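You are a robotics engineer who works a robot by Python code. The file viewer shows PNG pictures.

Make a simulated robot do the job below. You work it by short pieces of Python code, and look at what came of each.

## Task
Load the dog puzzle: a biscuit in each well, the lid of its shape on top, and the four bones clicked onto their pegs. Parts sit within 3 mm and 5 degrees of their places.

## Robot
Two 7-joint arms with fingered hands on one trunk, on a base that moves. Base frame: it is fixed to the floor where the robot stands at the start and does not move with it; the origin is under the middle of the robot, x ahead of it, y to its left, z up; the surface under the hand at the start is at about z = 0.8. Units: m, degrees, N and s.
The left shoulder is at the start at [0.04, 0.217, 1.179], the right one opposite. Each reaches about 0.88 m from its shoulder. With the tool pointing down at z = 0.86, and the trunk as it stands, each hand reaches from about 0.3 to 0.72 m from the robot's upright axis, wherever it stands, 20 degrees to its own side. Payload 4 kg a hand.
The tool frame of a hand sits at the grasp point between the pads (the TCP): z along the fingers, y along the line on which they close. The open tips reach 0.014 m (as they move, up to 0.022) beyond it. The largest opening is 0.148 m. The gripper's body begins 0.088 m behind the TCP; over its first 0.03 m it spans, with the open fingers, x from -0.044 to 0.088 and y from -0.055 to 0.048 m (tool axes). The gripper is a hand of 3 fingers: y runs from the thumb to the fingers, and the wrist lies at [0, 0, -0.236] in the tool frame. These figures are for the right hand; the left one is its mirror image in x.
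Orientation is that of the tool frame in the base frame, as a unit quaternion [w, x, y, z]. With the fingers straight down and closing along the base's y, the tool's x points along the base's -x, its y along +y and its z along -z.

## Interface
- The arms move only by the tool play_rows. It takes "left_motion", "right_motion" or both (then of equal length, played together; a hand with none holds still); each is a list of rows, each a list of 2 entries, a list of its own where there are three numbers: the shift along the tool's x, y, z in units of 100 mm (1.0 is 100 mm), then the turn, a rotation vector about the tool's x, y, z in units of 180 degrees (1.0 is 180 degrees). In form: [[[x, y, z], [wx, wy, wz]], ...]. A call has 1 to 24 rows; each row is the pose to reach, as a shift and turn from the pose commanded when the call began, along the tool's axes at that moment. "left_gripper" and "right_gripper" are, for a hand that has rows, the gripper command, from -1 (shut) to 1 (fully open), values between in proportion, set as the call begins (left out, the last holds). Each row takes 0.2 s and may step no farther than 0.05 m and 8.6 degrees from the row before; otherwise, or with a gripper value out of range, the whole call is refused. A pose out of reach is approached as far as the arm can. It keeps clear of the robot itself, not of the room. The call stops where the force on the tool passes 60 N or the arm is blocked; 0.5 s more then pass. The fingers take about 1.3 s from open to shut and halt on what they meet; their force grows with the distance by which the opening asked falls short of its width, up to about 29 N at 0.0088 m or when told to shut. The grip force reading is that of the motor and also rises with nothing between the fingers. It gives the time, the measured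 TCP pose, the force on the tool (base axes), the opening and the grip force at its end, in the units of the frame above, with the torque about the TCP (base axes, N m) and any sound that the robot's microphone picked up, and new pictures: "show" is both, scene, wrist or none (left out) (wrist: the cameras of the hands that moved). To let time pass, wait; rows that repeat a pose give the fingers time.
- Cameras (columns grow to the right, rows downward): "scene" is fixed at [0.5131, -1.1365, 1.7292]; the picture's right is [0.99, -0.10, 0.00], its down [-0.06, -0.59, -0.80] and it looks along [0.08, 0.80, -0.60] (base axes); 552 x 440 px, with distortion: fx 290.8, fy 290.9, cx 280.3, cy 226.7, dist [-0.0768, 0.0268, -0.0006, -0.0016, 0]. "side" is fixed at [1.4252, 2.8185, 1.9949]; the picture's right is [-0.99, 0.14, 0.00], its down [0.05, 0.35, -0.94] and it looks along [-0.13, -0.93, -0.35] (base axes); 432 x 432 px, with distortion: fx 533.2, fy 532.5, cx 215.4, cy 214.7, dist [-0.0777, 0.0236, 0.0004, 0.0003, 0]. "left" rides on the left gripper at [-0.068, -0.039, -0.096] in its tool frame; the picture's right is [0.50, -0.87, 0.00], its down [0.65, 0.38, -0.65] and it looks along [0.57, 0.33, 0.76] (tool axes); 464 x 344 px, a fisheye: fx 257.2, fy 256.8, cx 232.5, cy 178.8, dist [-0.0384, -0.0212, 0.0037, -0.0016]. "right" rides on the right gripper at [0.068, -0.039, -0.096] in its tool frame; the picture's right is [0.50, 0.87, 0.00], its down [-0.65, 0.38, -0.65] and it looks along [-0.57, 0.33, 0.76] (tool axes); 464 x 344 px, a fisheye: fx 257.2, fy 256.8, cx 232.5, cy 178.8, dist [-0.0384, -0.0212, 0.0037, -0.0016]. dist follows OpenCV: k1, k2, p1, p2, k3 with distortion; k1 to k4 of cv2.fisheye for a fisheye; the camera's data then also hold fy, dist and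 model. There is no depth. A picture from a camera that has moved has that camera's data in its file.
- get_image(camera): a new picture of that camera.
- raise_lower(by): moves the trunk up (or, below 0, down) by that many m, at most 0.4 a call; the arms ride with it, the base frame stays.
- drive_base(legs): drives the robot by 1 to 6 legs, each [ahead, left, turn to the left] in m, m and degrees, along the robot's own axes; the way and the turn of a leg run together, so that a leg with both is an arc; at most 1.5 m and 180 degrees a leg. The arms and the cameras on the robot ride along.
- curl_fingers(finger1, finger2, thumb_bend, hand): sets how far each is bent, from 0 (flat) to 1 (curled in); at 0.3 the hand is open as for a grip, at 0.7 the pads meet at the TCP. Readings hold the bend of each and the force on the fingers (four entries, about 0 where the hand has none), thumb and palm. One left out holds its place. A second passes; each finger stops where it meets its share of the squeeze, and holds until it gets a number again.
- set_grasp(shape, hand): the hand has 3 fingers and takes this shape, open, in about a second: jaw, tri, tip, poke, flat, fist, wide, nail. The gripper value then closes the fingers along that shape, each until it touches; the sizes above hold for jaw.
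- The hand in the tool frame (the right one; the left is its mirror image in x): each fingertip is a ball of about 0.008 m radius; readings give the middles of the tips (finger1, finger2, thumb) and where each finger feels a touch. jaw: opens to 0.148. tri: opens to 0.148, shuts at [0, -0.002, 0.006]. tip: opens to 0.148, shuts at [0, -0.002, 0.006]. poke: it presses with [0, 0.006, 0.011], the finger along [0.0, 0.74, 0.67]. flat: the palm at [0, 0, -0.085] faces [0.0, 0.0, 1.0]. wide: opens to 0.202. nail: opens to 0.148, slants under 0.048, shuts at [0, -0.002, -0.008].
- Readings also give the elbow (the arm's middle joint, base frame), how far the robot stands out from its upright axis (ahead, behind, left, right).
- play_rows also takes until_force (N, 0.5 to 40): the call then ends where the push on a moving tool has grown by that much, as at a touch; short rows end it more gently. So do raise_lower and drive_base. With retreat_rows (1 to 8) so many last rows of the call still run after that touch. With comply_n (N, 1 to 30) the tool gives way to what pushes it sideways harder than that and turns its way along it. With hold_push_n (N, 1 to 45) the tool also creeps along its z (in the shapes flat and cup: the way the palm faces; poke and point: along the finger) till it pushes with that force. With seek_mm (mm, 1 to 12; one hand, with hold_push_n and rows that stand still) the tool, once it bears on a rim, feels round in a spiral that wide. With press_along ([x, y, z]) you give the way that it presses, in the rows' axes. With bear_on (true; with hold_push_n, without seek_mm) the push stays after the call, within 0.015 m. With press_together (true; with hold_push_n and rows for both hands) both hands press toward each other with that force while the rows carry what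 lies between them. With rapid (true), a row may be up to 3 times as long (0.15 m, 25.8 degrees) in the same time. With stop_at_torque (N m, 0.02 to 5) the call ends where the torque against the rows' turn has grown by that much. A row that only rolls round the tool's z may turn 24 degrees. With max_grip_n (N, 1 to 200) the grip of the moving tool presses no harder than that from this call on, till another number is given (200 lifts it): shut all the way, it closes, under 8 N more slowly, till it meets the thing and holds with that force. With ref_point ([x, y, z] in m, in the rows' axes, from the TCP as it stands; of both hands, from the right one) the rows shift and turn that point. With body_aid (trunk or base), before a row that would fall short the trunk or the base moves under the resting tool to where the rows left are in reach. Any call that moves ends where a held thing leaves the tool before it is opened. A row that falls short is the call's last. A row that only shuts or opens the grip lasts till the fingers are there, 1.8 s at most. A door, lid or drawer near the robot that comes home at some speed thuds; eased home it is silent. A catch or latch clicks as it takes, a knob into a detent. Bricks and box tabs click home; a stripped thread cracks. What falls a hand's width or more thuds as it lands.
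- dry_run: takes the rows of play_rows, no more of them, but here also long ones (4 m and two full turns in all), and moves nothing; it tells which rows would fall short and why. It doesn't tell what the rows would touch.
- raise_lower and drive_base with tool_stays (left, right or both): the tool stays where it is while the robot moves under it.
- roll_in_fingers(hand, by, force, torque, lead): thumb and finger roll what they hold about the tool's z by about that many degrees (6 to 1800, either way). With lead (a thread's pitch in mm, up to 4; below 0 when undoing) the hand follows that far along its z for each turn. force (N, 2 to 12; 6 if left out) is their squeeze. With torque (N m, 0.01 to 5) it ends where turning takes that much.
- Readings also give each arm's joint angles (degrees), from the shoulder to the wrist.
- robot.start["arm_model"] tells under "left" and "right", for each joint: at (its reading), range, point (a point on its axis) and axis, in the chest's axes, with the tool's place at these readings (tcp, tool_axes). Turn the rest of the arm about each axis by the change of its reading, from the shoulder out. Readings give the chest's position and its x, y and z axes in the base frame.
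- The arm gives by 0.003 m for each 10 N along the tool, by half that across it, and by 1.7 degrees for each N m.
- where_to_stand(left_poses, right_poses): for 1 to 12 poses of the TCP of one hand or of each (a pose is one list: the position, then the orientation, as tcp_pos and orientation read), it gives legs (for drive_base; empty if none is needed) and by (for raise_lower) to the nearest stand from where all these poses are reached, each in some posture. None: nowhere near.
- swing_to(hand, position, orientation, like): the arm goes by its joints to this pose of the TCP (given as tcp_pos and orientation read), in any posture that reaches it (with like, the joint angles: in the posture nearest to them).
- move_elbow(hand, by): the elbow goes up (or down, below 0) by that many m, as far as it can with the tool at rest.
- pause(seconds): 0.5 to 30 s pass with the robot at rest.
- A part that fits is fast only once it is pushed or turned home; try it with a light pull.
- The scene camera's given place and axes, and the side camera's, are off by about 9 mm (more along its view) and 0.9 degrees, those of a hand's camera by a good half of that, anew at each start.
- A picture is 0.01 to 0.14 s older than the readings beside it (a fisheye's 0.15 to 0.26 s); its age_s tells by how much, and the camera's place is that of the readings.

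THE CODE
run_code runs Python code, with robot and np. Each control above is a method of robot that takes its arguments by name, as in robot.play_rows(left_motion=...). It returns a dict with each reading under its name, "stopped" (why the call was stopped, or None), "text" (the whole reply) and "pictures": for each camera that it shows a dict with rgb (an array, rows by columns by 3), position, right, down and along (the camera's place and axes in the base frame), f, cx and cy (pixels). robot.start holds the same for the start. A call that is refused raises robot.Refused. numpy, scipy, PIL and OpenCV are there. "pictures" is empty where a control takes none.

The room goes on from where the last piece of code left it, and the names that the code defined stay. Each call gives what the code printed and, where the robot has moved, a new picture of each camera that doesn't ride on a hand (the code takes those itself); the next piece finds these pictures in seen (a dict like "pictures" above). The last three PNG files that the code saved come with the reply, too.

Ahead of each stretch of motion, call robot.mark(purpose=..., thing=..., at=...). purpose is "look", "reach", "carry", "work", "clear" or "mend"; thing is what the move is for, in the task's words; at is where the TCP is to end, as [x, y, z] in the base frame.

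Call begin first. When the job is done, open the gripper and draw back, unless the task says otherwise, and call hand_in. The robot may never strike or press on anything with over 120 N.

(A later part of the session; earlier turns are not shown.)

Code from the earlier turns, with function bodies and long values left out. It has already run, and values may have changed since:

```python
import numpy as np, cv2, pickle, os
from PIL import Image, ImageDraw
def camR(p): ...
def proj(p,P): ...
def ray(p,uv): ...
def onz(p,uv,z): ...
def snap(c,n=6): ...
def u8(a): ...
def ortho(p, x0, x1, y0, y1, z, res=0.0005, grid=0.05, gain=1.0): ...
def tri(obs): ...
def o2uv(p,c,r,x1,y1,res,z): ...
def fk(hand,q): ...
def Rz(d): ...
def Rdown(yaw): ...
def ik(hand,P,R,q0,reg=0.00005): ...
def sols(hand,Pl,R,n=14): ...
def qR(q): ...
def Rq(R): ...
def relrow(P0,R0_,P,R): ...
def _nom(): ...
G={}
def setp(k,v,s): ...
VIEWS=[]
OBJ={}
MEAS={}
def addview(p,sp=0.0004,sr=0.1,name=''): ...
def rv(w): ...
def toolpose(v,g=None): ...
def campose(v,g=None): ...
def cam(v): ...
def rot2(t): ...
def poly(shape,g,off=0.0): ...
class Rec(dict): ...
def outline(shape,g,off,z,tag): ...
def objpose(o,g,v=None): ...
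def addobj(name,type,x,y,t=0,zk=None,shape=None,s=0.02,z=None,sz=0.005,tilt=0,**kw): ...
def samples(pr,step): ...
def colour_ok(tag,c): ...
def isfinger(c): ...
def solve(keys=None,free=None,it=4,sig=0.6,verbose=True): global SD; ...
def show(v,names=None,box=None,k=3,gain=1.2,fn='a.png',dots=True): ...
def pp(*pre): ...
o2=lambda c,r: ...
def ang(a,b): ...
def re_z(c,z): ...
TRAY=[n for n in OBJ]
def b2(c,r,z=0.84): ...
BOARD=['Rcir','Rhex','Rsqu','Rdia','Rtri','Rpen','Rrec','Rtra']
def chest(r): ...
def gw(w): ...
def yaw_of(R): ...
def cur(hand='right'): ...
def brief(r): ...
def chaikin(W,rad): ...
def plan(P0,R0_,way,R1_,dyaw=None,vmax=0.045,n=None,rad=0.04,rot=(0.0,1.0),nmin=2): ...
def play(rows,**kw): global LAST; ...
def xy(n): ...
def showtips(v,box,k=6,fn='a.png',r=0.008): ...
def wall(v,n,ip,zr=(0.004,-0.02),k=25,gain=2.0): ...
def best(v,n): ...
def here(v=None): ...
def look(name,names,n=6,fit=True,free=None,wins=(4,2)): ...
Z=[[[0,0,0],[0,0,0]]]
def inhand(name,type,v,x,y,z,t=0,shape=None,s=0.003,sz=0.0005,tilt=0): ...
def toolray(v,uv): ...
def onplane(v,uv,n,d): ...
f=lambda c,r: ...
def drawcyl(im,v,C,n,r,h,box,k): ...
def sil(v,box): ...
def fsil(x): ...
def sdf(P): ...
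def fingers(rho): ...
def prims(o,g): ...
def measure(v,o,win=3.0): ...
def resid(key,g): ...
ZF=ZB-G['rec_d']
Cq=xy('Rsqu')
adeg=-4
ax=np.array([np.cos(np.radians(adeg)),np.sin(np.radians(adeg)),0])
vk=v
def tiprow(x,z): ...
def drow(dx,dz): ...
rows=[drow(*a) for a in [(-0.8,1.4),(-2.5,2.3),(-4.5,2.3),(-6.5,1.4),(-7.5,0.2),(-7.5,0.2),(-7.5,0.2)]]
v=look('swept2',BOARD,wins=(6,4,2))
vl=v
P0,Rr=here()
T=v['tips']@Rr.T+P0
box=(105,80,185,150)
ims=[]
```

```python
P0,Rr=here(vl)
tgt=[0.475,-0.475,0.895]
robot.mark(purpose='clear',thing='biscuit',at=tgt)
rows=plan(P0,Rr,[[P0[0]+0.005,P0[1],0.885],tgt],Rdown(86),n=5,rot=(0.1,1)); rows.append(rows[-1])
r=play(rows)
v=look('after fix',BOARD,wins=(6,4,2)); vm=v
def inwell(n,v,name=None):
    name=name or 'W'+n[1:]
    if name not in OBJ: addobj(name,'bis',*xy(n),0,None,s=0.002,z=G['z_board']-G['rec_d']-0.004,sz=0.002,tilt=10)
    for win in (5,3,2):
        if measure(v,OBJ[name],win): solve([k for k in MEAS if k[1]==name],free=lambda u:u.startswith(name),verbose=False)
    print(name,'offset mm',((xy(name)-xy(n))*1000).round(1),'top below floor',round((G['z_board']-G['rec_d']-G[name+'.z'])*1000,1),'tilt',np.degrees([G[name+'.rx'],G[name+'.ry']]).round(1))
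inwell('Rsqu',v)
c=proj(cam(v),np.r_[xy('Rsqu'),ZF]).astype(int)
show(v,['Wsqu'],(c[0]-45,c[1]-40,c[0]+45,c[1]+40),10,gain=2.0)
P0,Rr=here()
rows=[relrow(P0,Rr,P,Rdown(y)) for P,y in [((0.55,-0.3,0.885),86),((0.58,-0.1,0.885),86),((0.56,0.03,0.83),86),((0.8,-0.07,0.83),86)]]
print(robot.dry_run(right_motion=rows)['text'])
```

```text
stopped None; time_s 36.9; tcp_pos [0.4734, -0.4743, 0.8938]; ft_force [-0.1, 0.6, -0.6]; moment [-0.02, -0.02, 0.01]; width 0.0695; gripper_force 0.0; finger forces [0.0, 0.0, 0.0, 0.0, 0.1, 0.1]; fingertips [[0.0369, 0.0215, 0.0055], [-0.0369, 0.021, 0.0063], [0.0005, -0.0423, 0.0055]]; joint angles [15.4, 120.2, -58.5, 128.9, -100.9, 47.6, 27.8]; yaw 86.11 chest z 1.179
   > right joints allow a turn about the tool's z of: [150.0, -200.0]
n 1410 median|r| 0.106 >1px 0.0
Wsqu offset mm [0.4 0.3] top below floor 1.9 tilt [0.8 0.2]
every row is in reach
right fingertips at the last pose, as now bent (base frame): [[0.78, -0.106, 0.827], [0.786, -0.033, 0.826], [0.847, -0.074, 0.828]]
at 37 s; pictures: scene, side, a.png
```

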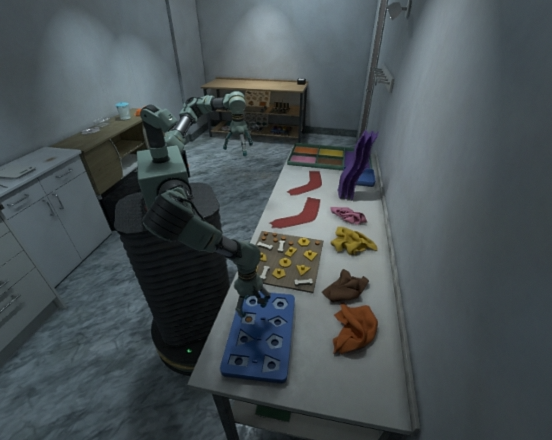

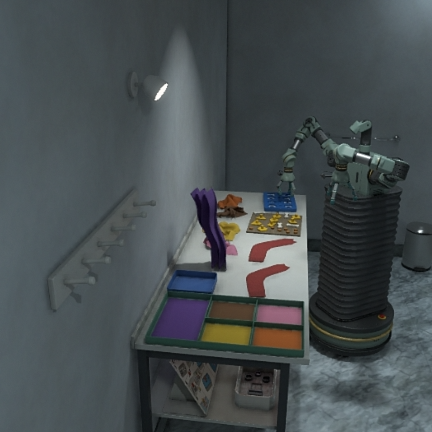

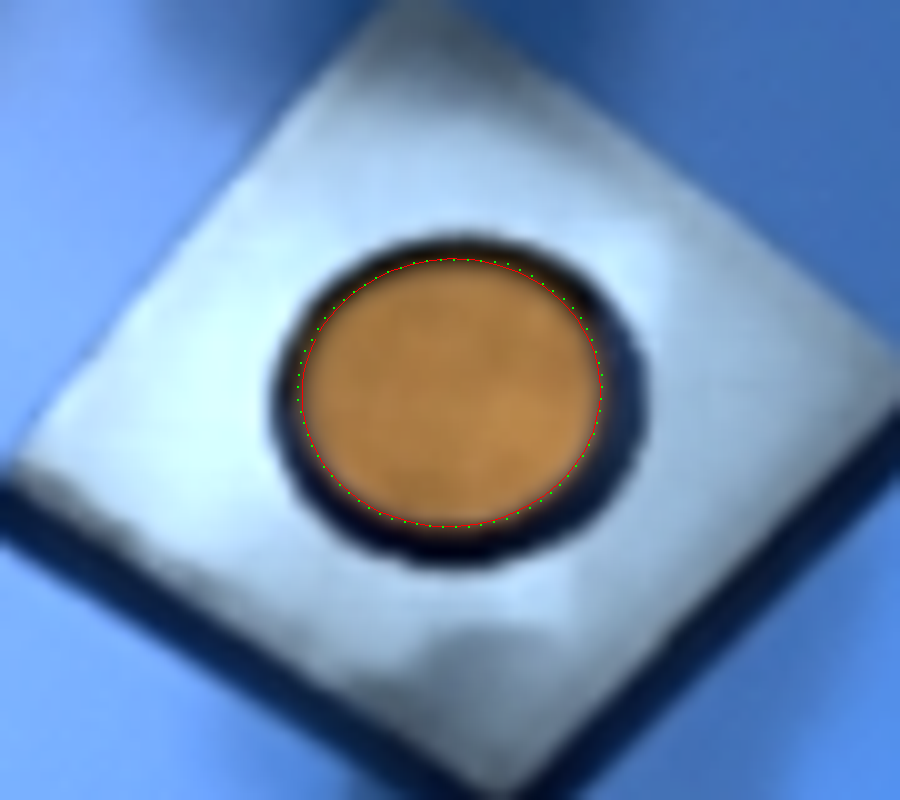

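```python
ZT=G['z_lid']-0.006
def sd2(o,Q):
    P,R=objpose(o,G); q=(Q-P[:2])@R[:2,:2]; t=o['type']; out=[]
    if t=='bis': out.append((np.linalg.norm(q,axis=1)-0.011,P[2]))
    if t=='lid':
        if o['shape']=='cir': d=np.linalg.norm(q,axis=1)-G['cir_r']
        else:
            V=poly(o['shape'],G); E_=np.roll(V,-1,0)-V; w=q[:,None]-V; s=np.clip((w*E_).sum(2)/(E_*E_).sum(1),0,1)
            d=np.linalg.norm(w-s[...,None]*E_,axis=2).min(1); ins=(w[...,0]*E_[:,1]-w[...,1]*E_[:,0]<0).all(1); d=np.where(ins,-d,d)
        out+= [(d,P[2]),(np.linalg.norm(q,axis=1)-0.007,P[2]+0.02)]
    if t=='bone':
        a=np.abs(q); d=np.minimum(np.linalg.norm(a-[0.03,0.006],axis=1)-0.008,np.linalg.norm(np.maximum(a-[0.03,0.008],0),axis=1)); out.append((d,P[2]))
    return out
def clearance(Pts,names):
    m=1
    for n in names:
        for d,z in sd2(OBJ[n],Pts[:,:2]):
            m=min(m,np.hypot(np.maximum(d,0),np.maximum(Pts[:,2]-z,0)).min())
    return m-0.010
def fingerpts(C,zc,yaw,rho,slants):
    out=[]
    for a,sl in zip((150,30,270),slants):
        e=np.array([np.cos(np.radians(a+yaw)),np.sin(np.radians(a+yaw)),0]); tip=np.r_[C,zc]+e*rho
        d=e*np.sin(np.radians(sl))+[0,0,np.cos(np.radians(sl))]; J=tip+0.023*d
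        out+=[tip+np.linspace(0,0.023,8)[:,None]*d,J+np.linspace(0,1,6)[:,None]*(e*0.016+[0,0,0.029])]
    return np.concatenate(out)
rem=[n for n in TRAY]
order=[]
while any(n[0]=='B' for n in rem):
    res=[]
    for b in [n for n in rem if n[0]=='B']:
        ys=np.arange(20,140,4); cl=[clearance(fingerpts(xy(b),ZT+0.0085,y,0.024,(65,65,65)),[n for n in rem if n!=b]) for y in ys]
        res.append((max(cl),b,ys[int(np.argmax(cl))],[int(y) for y,c in zip(ys,cl) if c>0.002]))
    res.sort(reverse=True)
    if not order:
        for x in res: print(x,xy(x[1]).round(3))
    print('->',res[0]); order.append(res[0][1]); rem.remove(res[0][1])
```

```text
(np.float64(0.019250601296827874), 'B7', np.int64(76), [40, 44, 48, 52, 56, 60, 64, 68, 72, 76, 80, 84, 88, 92, 96, 100, 104, 108, 112]) [ 0.796 -0.075]
(np.float64(0.00820327983024526), 'B6', np.int64(32), [20, 24, 28, 32, 36, 40, 44]) [0.552 0.02 ]
(np.float64(0.0060896731110002215), 'B4', np.int64(80), [76, 80, 84, 88]) [0.595 0.008]
(np.float64(0.0006981526798911907), 'B1', np.int64(72), []) [ 0.668 -0.066]
(np.float64(0.00014603893225810863), 'B5', np.int64(128), []) [ 0.539 -0.016]
(np.float64(-0.0012762088757161862), 'B3', np.int64(132), []) [ 0.596 -0.036]
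(np.float64(-0.0022349787761913953), 'B2', np.int64(20), []) [ 0.636 -0.025]
-> (np.float64(0.019250601296827874), 'B7', np.int64(76), [40, 44, 48, 52, 56, 60, 64, 68, 72, 76, 80, 84, 88, 92, 96, 100, 104, 108, 112])
-> (np.float64(0.00820327983024526), 'B6', np.int64(32), [20, 24, 28, 32, 36, 40, 44])
-> (np.float64(0.01527312976278813), 'B5', np.int64(36), [20, 24, 28, 32, 36, 40, 44, 48, 52, 56, 136])
-> (np.float64(0.0060896731110002215), 'B4', np.int64(80), [76, 80, 84, 88])
-> (np.float64(0.0006981526798911907), 'B1', np.int64(72), [])
-> (np.float64(-0.0012762088757161862), 'B3', np.int64(132), [])
-> (np.float64(0.007925608866185934), 'B2', np.int64(44), [32, 36, 40, 44, 48, 52, 56])
at 37 s; pictures: none, as the robot has not moved
```

```python
P0,Rr=here()
b='B4'; tgt=np.r_[xy(b),0.845]
rows=plan(P0,Rr,[[0.55,-0.28,0.89],[tgt[0],tgt[1],0.885],tgt],Rdown(80),rad=0.06); rows.append(rows[-1])
print(len(rows),robot.dry_run(right_motion=rows)['text'])
robot.mark(purpose='reach',thing='biscuit',at=[float(tgt[0]),float(tgt[1]),0.812])
LAST=robot.set_grasp(shape='nail',hand='right')
r=play(rows,right_gripper=gw(0.030),max_grip_n=200)
v=look('B4 hover',TRAY,wins=(6,4,2)); print(here()[0]-tgt)
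show(v,TRAY,gain=1.4)
```

```text
18 every row is in reach
right fingertips at the last pose, as now bent (base frame): [[0.571, -0.025, 0.838], [0.585, 0.048, 0.838], [0.642, 0.0, 0.839]]
stopped None; time_s 42.7; tcp_pos [0.5988, 0.008, 0.8441]; ft_force [-0.2, 0.8, 0.5]; moment [-0.02, 0.04, -0.01]; width 0.0304; gripper_force 0.1; finger forces [0.1, 0.1, 0.0, 0.1, 0.0, 0.0]; fingertips [[0.0208, 0.0117, -0.0081], [-0.0202, 0.0113, -0.0081], [0.0, -0.0226, -0.008]]; joint angles [71.5, 27.0, -82.0, 104.1, -145.0, 114.7, 65.4]; yaw 79.86 chest z 1.1783
   > right joints allow a turn about the tool's z of: [120.0, -260.0]
n 661 median|r| 0.332 >1px 0.071
[ 0.00154016 -0.00243346  0.00015803]
at 43 s; pictures: scene, side, a.png
```

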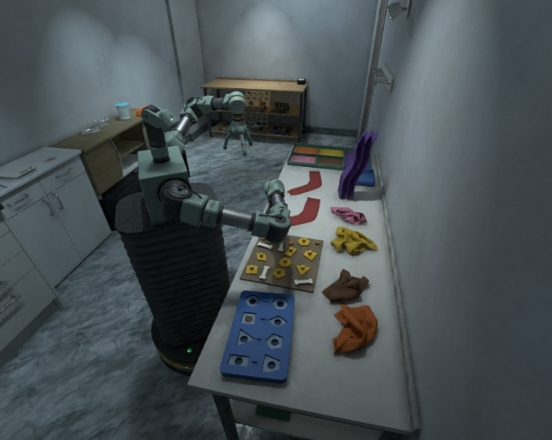

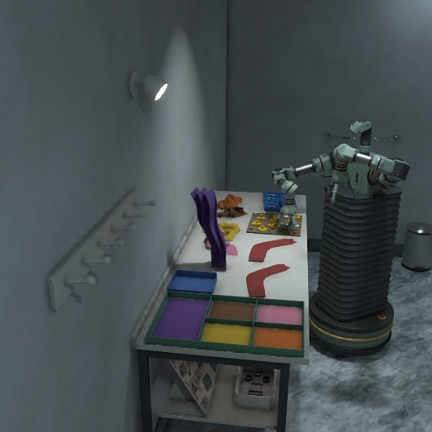

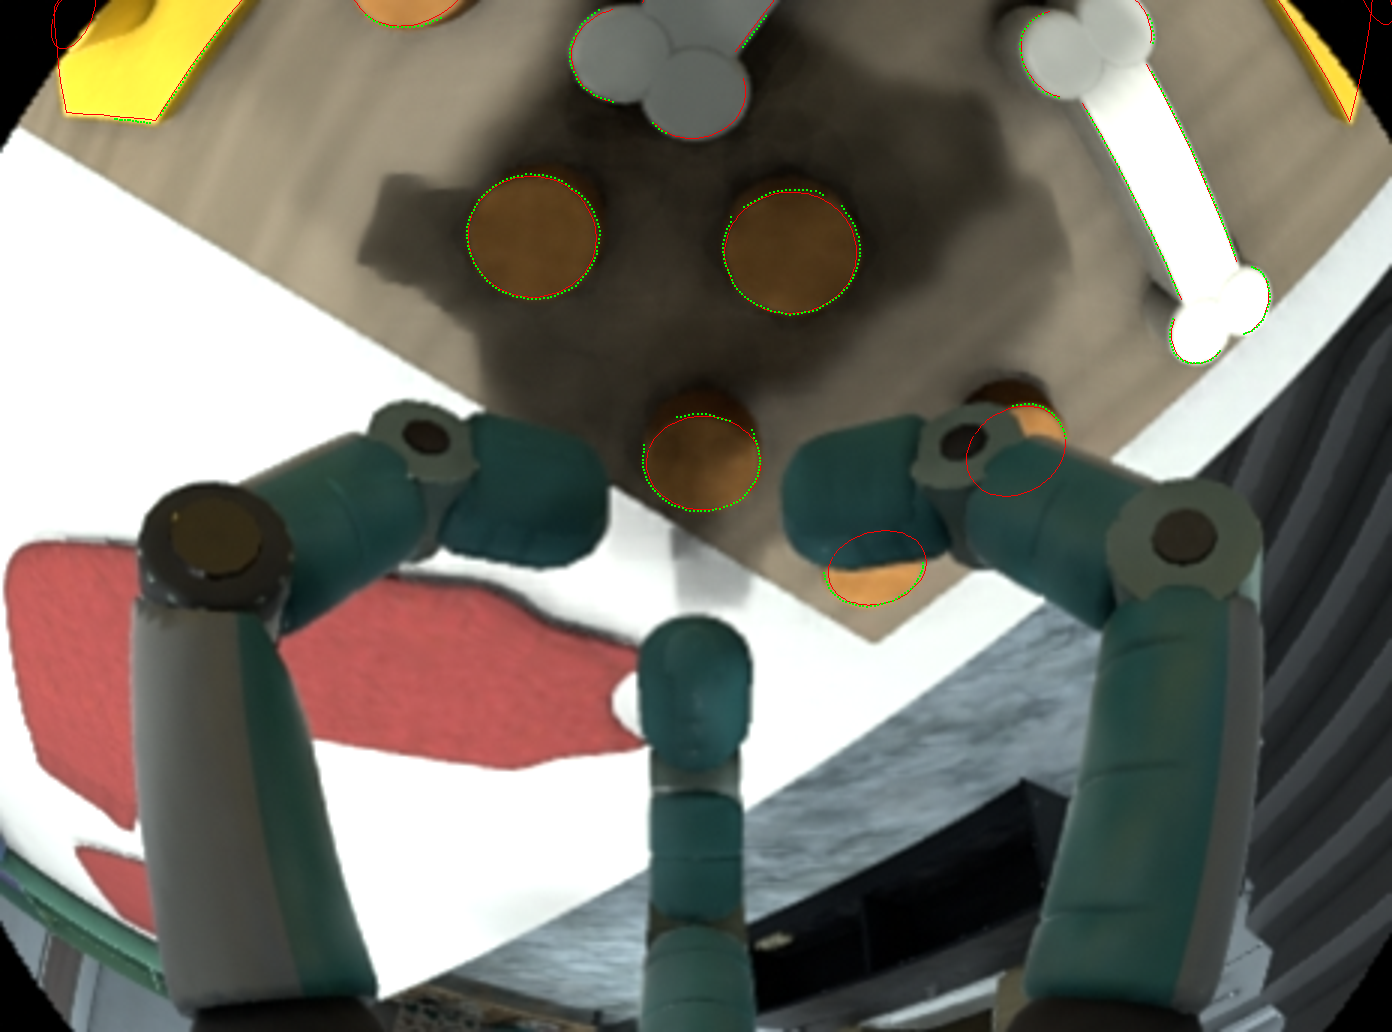

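```python
def refine(v,names,win=2):
    for n in names: measure(v,OBJ[n],win)
    solve(it=3)
refine(v,TRAY); P0,Rr=here(); print(P0,xy(b)); pp('m','z_')
t=xy(b)
rows=[relrow(P0,Rr,np.r_[P0[:2]+(t-P0[:2])*u,z],Rdown(80)) for u,z in [(0.4,0.841),(0.8,0.836),(1,0.831),(1,0.826),(1,0.821),(1,0.817),(1,0.814),(1,0.812),(1,0.810),(1,0.808)]]
r=play(rows,until_force=3)
v=look('B4 touch',TRAY,wins=(6,4,2)); print(here()[0],t)
show(v,TRAY,gain=1.6)
```

```text
n 21322 median|r| 0.111 >1px 0.013
[0.59834999 0.00687    0.84487769] [0.59699825 0.00950036]
m0=1.62(0.30)  m3=-0.13(0.04)  m1=-0.98(0.29)  m4=0.15(0.04)  m2=3.21(0.32)  m5=0.20(0.08)  z_lid=817.40(0.30)  z_bis=821.39(0.29)  z_bone=824.00(0.30)  z_board=828.04(0.35)  
stopped stopped in row 10 (right hand): the force on the tool changed by as much as was asked; the commanded pose now lies on the row's line, as far along as the tool got; time_s 45.5; tcp_pos [0.5987, 0.0103, 0.8111]; ft_force [-0.3, -0.3, 1.0]; moment [0.0, -0.05, 0.01]; width 0.0304; gripper_force 0.1; finger forces [0.2, 0.3, 0.0, 0.1, 0.6, 0.0]; fingertips [[0.0208, 0.0117, -0.0081], [-0.0202, 0.0113, -0.0081], [0.0, -0.0226, -0.008]]; joint angles [67.7, 26.4, -82.5, 101.5, -146.5, 110.8, 65.5]; yaw 79.86 chest z 1.1783
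   > right_touch: [-, -, [0.0003, -0.023, 0.0006]]
   > right joints allow a turn about the tool's z of: [120.0, -260.0]
   > stopped in row 10 (right hand): the force on the tool changed by as much as was asked; the commanded pose now lies on the row's line, as far along as the tool got
n 714 median|r| 0.262 >1px 0.035
[0.59811597 0.00861323 0.80915807] [0.59699825 0.00950036]
at 45 s; pictures: scene, side, a.png
```

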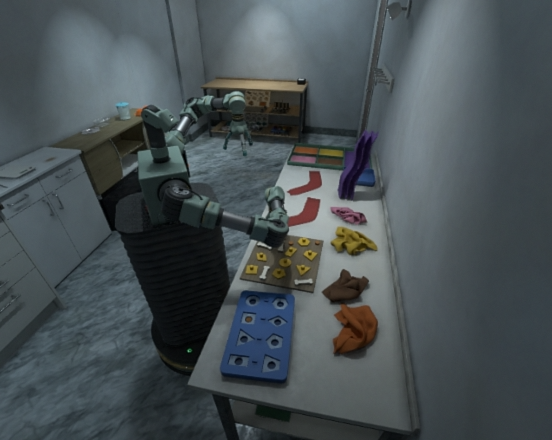

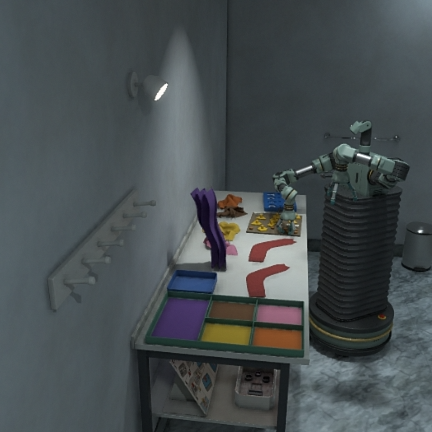

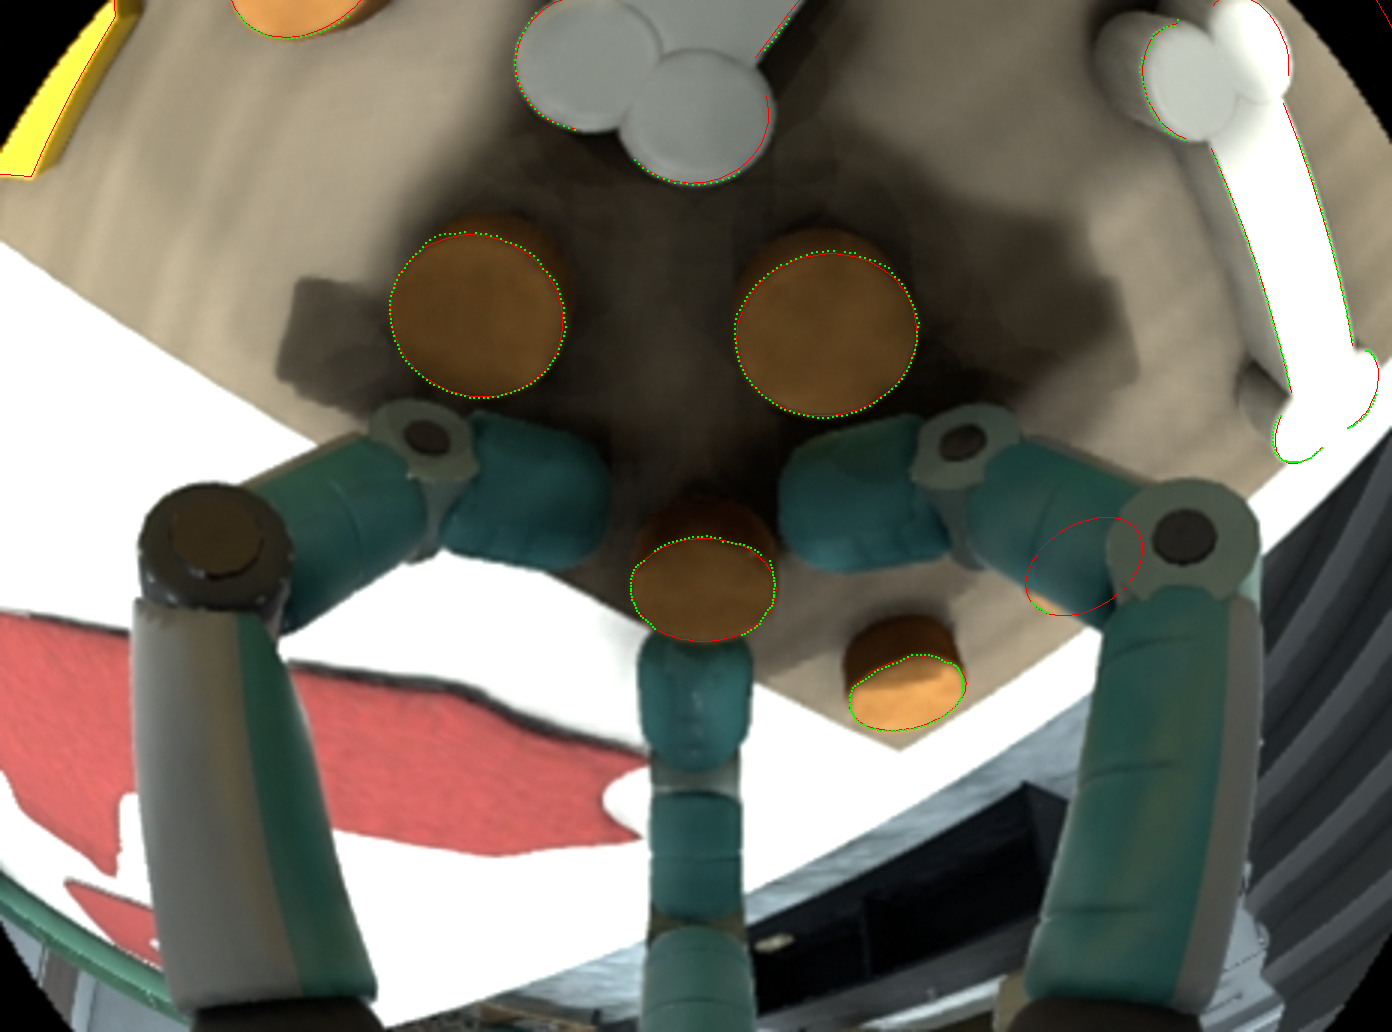

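```python
r=play(Z*2,right_gripper=-1,max_grip_n=5,hold_push_n=3)
TRAY.remove(b)
v=look('B4 grip',TRAY,wins=(6,4,2)); print(here()[0]); vg2=v
def heldbis(v,name,z=0.01,tilt=8,prev=None,sz=0.0007):
    o=inhand(name,'bis',v,0,0,z,s=0.002,sz=sz,tilt=tilt)
    if prev:
        for k in ('x','y','z','rx','ry'): G[name+'.'+k]=G[prev+'.'+k]
    for win in (6,4,2):
        if measure(v,o,win): solve([(v['id'],name)],free=lambda u:u.startswith(name+'.'),verbose=False)
    pp(name+'.'); return o
heldbis(v,'H4a',z=G['z_bis']-here()[0][2],sz=0.0003)
show(v,['H4a'],(160,130,310,260),8,gain=2.2)
```

```text
stopped None; time_s 46.6; tcp_pos [0.5986, 0.0097, 0.8088]; ft_force [-0.2, -0.1, 1.5]; moment [0.02, 0.02, 0.0]; width 0.0202; gripper_force 4.7; finger forces [4.2, 4.4, 0.1, 0.0, 3.1, 0.0]; fingertips [[0.015, 0.0081, -0.0094], [-0.0151, 0.0086, -0.0087], [-0.0004, -0.0178, -0.009]]; joint angles [67.6, 26.4, -82.5, 101.5, -146.5, 110.8, 65.6]; yaw 79.86 chest z 1.1783
   > left_mean force: [0.12, 0.09, 0.43]
   > right_mean force: [-0.24, -0.29, 2.53]
   > right_touch: [[0.01, 0.0064, -0.0077], [-0.0112, 0.0063, -0.0067], [-0.0001, -0.0124, -0.0067]]
   > right joints allow a turn about the tool's z of: [120.0, -260.0]
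n 618 median|r| 0.216 >1px 0.028
[0.5974114  0.00873031 0.80909865]
H4a.x=0.49(0.27)  H4a.y=-0.99(0.18)  H4a.t=0.00(0.06)  H4a.z=12.18(0.26)  H4a.rx=1.65(1.45)  H4a.ry=1.94(0.85)
at 47 s; pictures: scene, side, a.png
```

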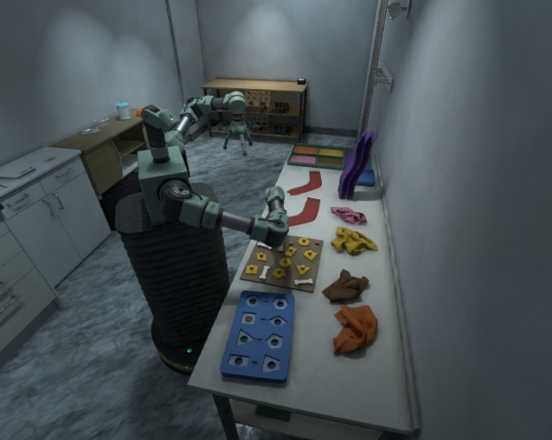

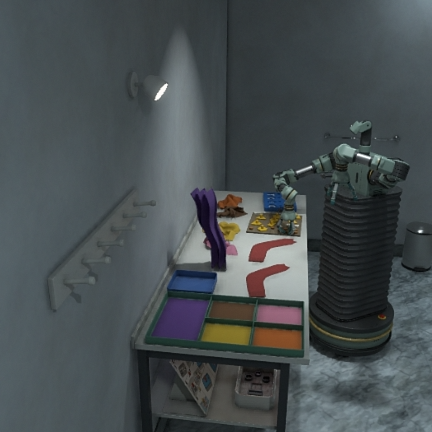

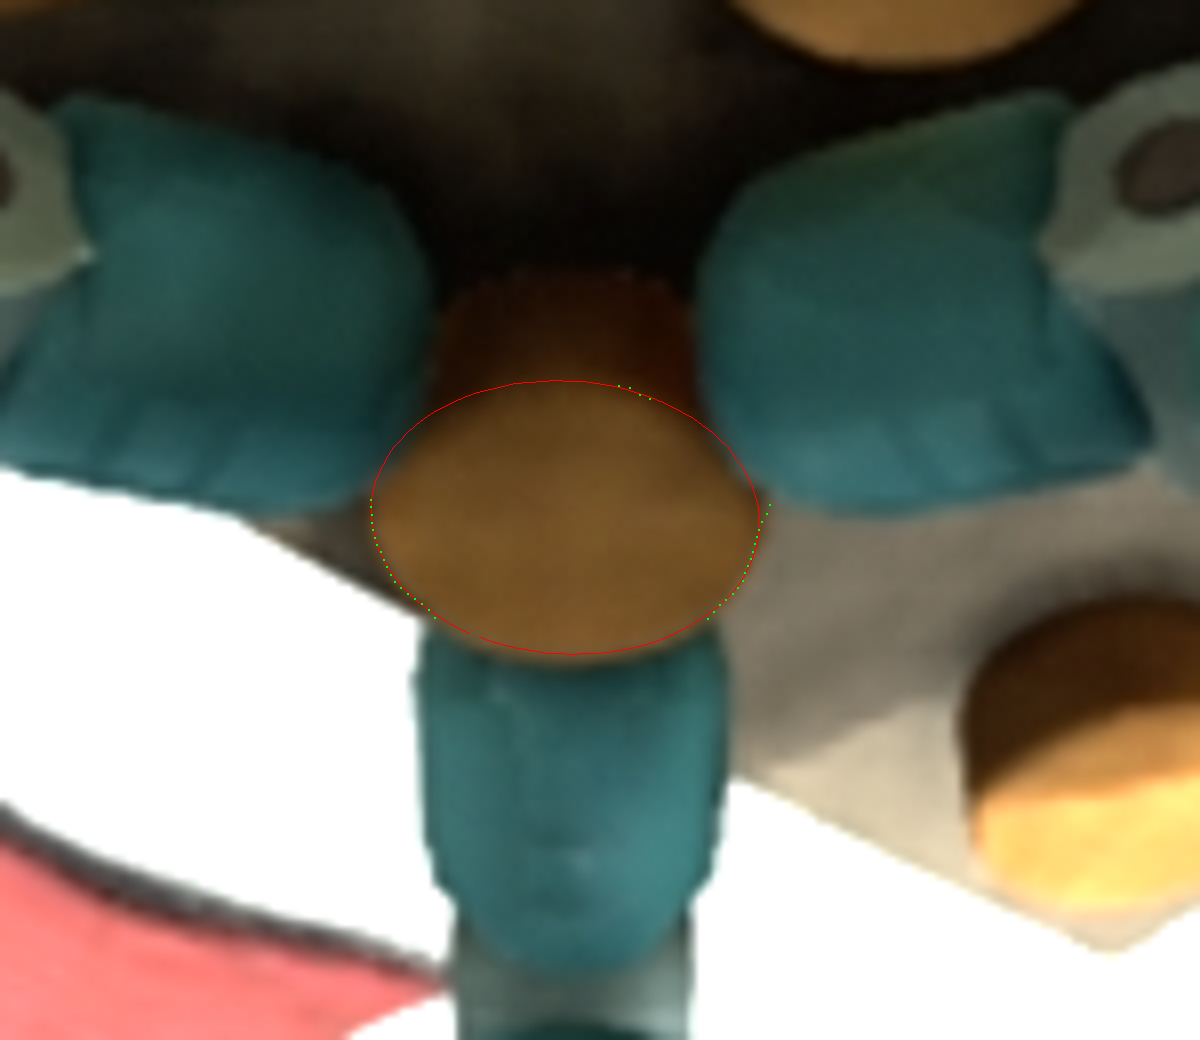

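```python
robot.mark(purpose='carry',thing='biscuit',at=[float(xy('Rcir')[0]),float(xy('Rcir')[1]),0.826])
r=play([[[0,0,-z],[0,0,0]] for z in (0.05,0.13,0.21,0.29,0.36,0.40,0.41)])
v=look('B4 lifted',TRAY,wins=(6,4,2)); print(here()[0])
heldbis(v,'H4b',z=0.0122,prev='H4a',sz=0.0003)
show(v,['H4a'],(160,130,310,260),8,gain=2.2)
```

```text
stopped None; time_s 48.3; tcp_pos [0.5986, 0.0109, 0.8497]; ft_force [0.4, 0.4, 0.5]; moment [0.02, -0.01, -0.01]; width 0.0204; gripper_force 5.0; finger forces [3.6, 3.5, 0.0, 0.0, 2.6, 0.0]; fingertips [[0.015, 0.0081, -0.0094], [-0.0151, 0.0086, -0.0087], [-0.0004, -0.0178, -0.009]]; joint angles [71.9, 26.9, -81.7, 103.9, -144.0, 114.5, 65.4]; yaw 79.86 chest z 1.1783
   > right_touch: [[0.0089, 0.0062, -0.0086], [-0.0099, 0.0059, -0.0085], [0.0, -0.0117, -0.0089]]
   > right joints allow a turn about the tool's z of: [120.0, -260.0]
n 536 median|r| 0.127 >1px 0.017
[0.5981084  0.00905119 0.84797884]
H4b.x=-2.86(0.22)  H4b.y=-3.24(0.18)  H4b.t=0.00(0.06)  H4b.z=12.15(0.29)  H4b.rx=32.63(3.68)  H4b.ry=-19.12(2.37)
at 48 s; pictures: scene, side, a.png
```

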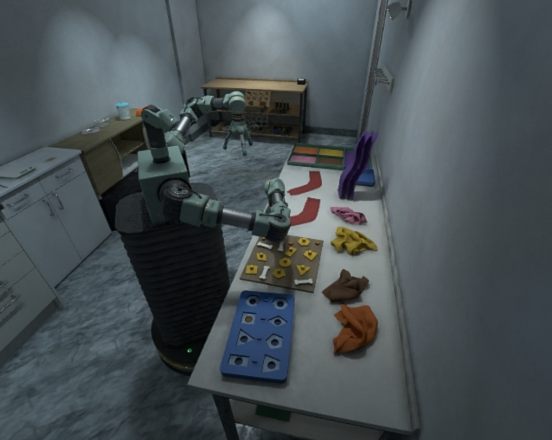

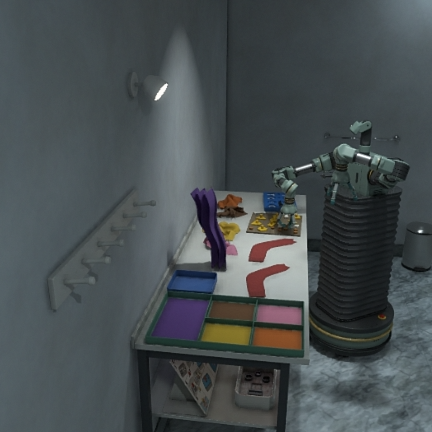

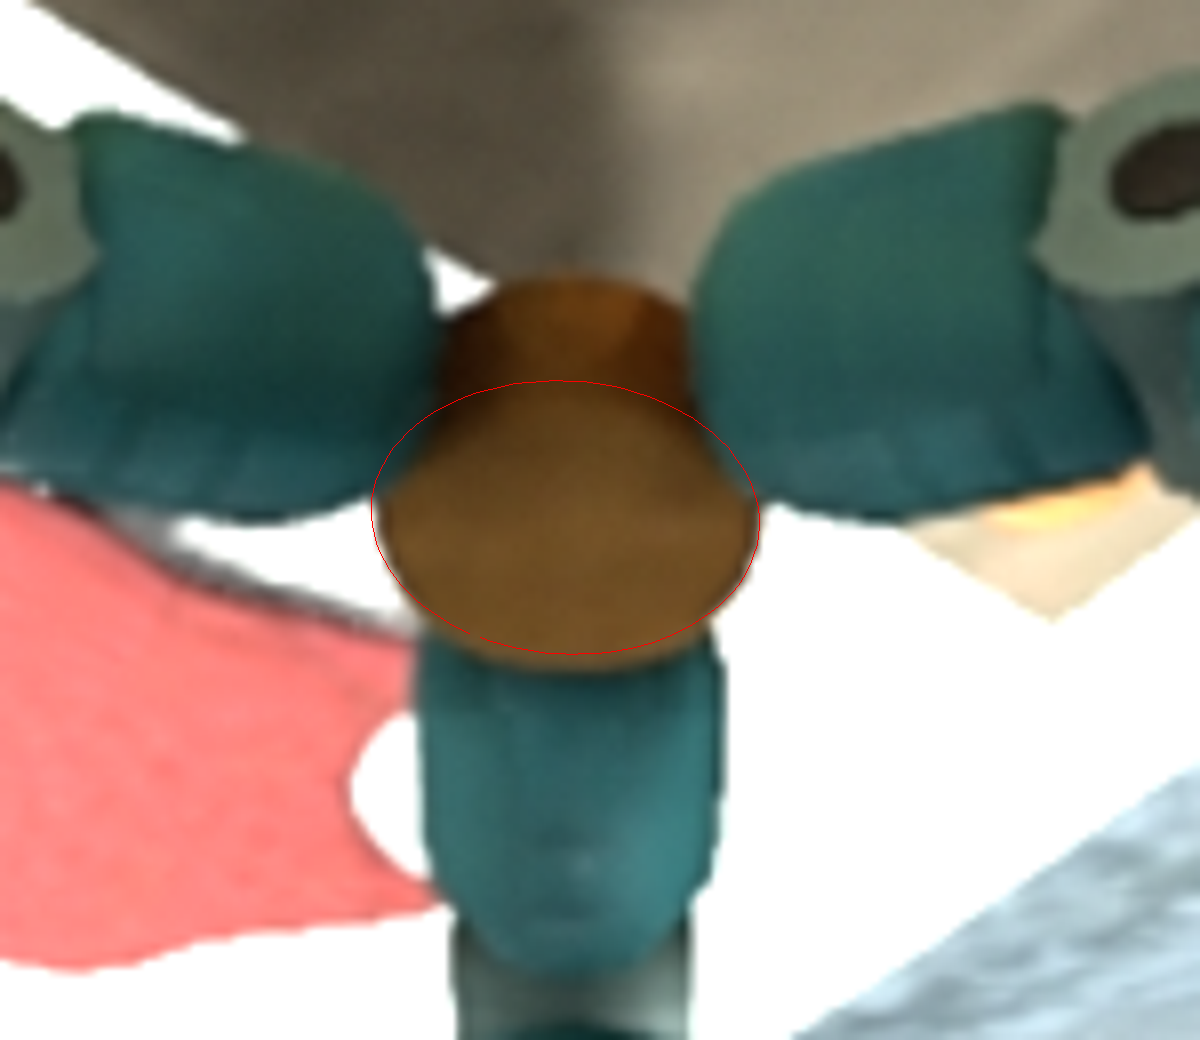

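```python
for k in [k for k in MEAS if k[1] in('H4b','H4a','H1','BX')]: MEAS.pop(k)
def goto(way,yaw,settle=1,dyaw=None,rad=0.05,vmax=0.045,rot=(0,1),**kw):
    P0,Rr=here(); rows=plan(P0,Rr,way,Rdown(yaw) if np.isscalar(yaw) else yaw,dyaw=dyaw,rad=rad,vmax=vmax,rot=rot); rows+= [rows[-1]]*settle
    assert len(rows)<=24,len(rows)
    t=robot.dry_run(right_motion=rows)['text']
    assert t.startswith('every row is in reach'),t
    return play(rows,**kw)
w='Rcir'; t=xy(w); P0,Rr=here()
r=goto([[0.585,-0.03,0.857],[0.555,-0.24,0.857],[t[0]+0.008,t[1]+0.02,0.855],[t[0],t[1],0.838]],80,vmax=0.04)
v=look('cir hover',BOARD,wins=(6,4,2)); print(here()[0],t)
show(v,BOARD+['H4a'],gain=1.6)
```

```text
stopped stopped in row 8 (right hand): the held thing left the tool; the commanded pose is now the measured one; time_s 50.3; tcp_pos [0.5732, -0.1269, 0.8578]; ft_force [0.1, 0.0, -1.1]; moment [0.01, 0.01, 0.02]; width 0.0061; gripper_force 0.2; finger forces [0.0, 0.1, 0.0, 0.0, 0.1, 0.0]; fingertips [[0.0087, 0.0055, -0.0082], [-0.0097, 0.0057, -0.0078], [0.0004, -0.0123, -0.0078]]; joint angles [69.2, 49.4, -79.5, 123.4, -141.1, 112.8, 63.4]; yaw 79.86 chest z 1.1763
   > right joints allow a turn about the tool's z of: [130.0, -260.0]
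   > stopped in row 8 (right hand): the held thing left the tool; the commanded pose is now the measured one
Traceback (most recent call last):
  File "code52", line 11, in <module>
    v=look('cir hover',BOARD,wins=(6,4,2)); print(here()[0],t)
  File "code16", line 10, in look
    solve([(v['id'],nn) for nn in names],free=free or own,it=3,verbose=(win==wins[-1]))
    ~~~~~^^^^^^^^^^^^^^^^^^^^^^^^^^^^^^^^^^^^^^^^^^^^^^^^^^^^^^^^^^^^^^^^^^^^^^^^^^^^^^
  File "code9", line 174, in solve
    al=np.concatenate(al)
ValueError: need at least one array to concatenate
at 51 s; pictures: scene, side
```

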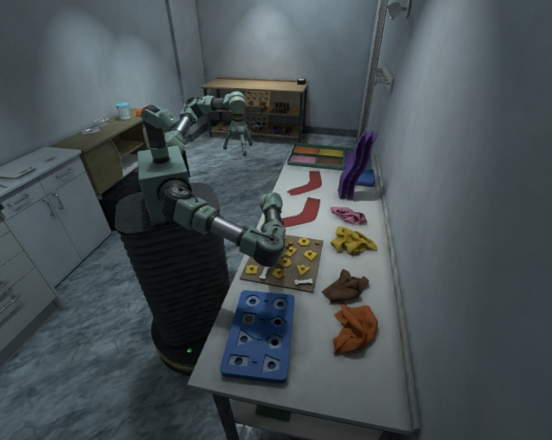

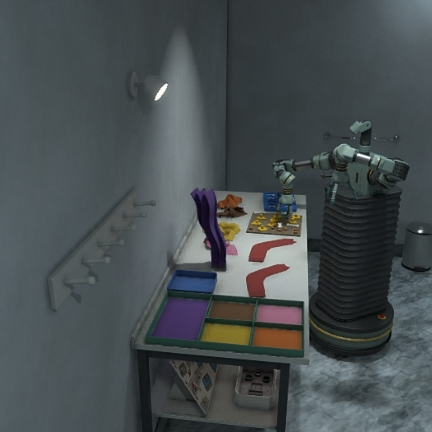

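```python
vs=VIEWS.pop()
Image.fromarray(u8(vs['p']['rgb']*1.5)).resize((1392,1032),Image.BICUBIC).save('b.png')
robot.mark(purpose='mend',thing='biscuit',at=[0.573,-0.127,0.858])
print(LAST['text'])
LAST=robot.pause(seconds=0.5); brief(LAST)
v=look('after slip 2',TRAY,wins=(6,4,2))
show(v,TRAY,gain=1.5)
S3=snap('scene',8)
ortho(S3,0.36,0.86,-0.55,0.2,0.82,res=0.0006,gain=1.4).save('c.png')
```

```text
time_s: 50.3
left_tcp_pos: [0.4399, 0.3642, 1.1367]
left_orientation: [-0.001, -0.156, 0.988, 0.0]
left_ft_force: [0.7, 0.6, 0.4]
left_moment: [-0.03, 0.01, 0.03]
left_width: 0.1482
left_gripper_force: 0.0
left_shape: jaw
left_bend: [0.3, 0.3, 0.3]
left_finger forces: [0.0, 0.0, 0.0, 0.1, 0.0, 0.1]
left_fingertips: [[-0.071, 0.0407, 0.006], [0.0707, 0.0411, 0.0054], [-0.0001, -0.0815, 0.0052]]
left_joint angles: [126.1, 53.6, -102.2, 107.5, -108.3, 124.4, -79.6]
left_elbow: [0.2019, 0.4962, 1.3159]
right_tcp_pos: [0.5732, -0.1269, 0.8578]
right_orientation: [-0.001, -0.642, 0.767, 0.003]
right_ft_force: [0.1, 0.0, -1.1]
right_moment: [0.01, 0.01, 0.02]
right_width: 0.0061
right_gripper_force: 0.2
right_shape: nail
right_bend: [0.73, 0.73, 0.62]
right_finger forces: [0.0, 0.1, 0.0, 0.0, 0.1, 0.0]
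right_fingertips: [[0.0087, 0.0055, -0.0082], [-0.0097, 0.0057, -0.0078], [0.0004, -0.0123, -0.0078]]
right_joint angles: [69.2, 49.4, -79.5, 123.4, -141.1, 112.8, 63.4]
right_elbow: [0.5395, -0.4098, 1.0912]
right joints allow a turn about the tool's z of: [130.0, -260.0]
trunk travel left (down, up): [-0.349, 0.157]
robot x, y, heading: [0.1217, -0.047, 17.7]
stands out: [0.521, 0.276, 0.567, 0.542]
chest position: [0.129, -0.0411, 1.1763]
chest axes: [[0.9518, 0.3067, -0.005], [-0.3067, 0.9518, -0.0013], [0.0043, 0.0028, 1.0]]
stopped in row 8 (right hand): the held thing left the tool; the commanded pose is now the measured one
stopped None; time_s 51.5; tcp_pos [0.5713, -0.1278, 0.8584]; ft_force [0.1, -0.3, 0.3]; moment [0.0, 0.02, 0.02]; width 0.0; gripper_force 5.3; finger forces [0.0, 0.1, 0.0, 0.0, 0.1, 0.1]; fingertips [[0.0069, 0.0028, -0.0074], [-0.0076, 0.0028, -0.0072], [0.0008, -0.007, -0.0077]]; joint angles [69.2, 49.4, -79.5, 123.6, -141.2, 112.8, 63.5]; yaw 79.86 chest z 1.1778
   > left_mean force: [-0.1, -0.18, -0.43]
   > right_mean force: [0.49, 0.19, -0.12]
n 1148 median|r| 0.184 >1px 0.006
at 52 s; pictures: scene, side, b.png, a.png, c.png
```

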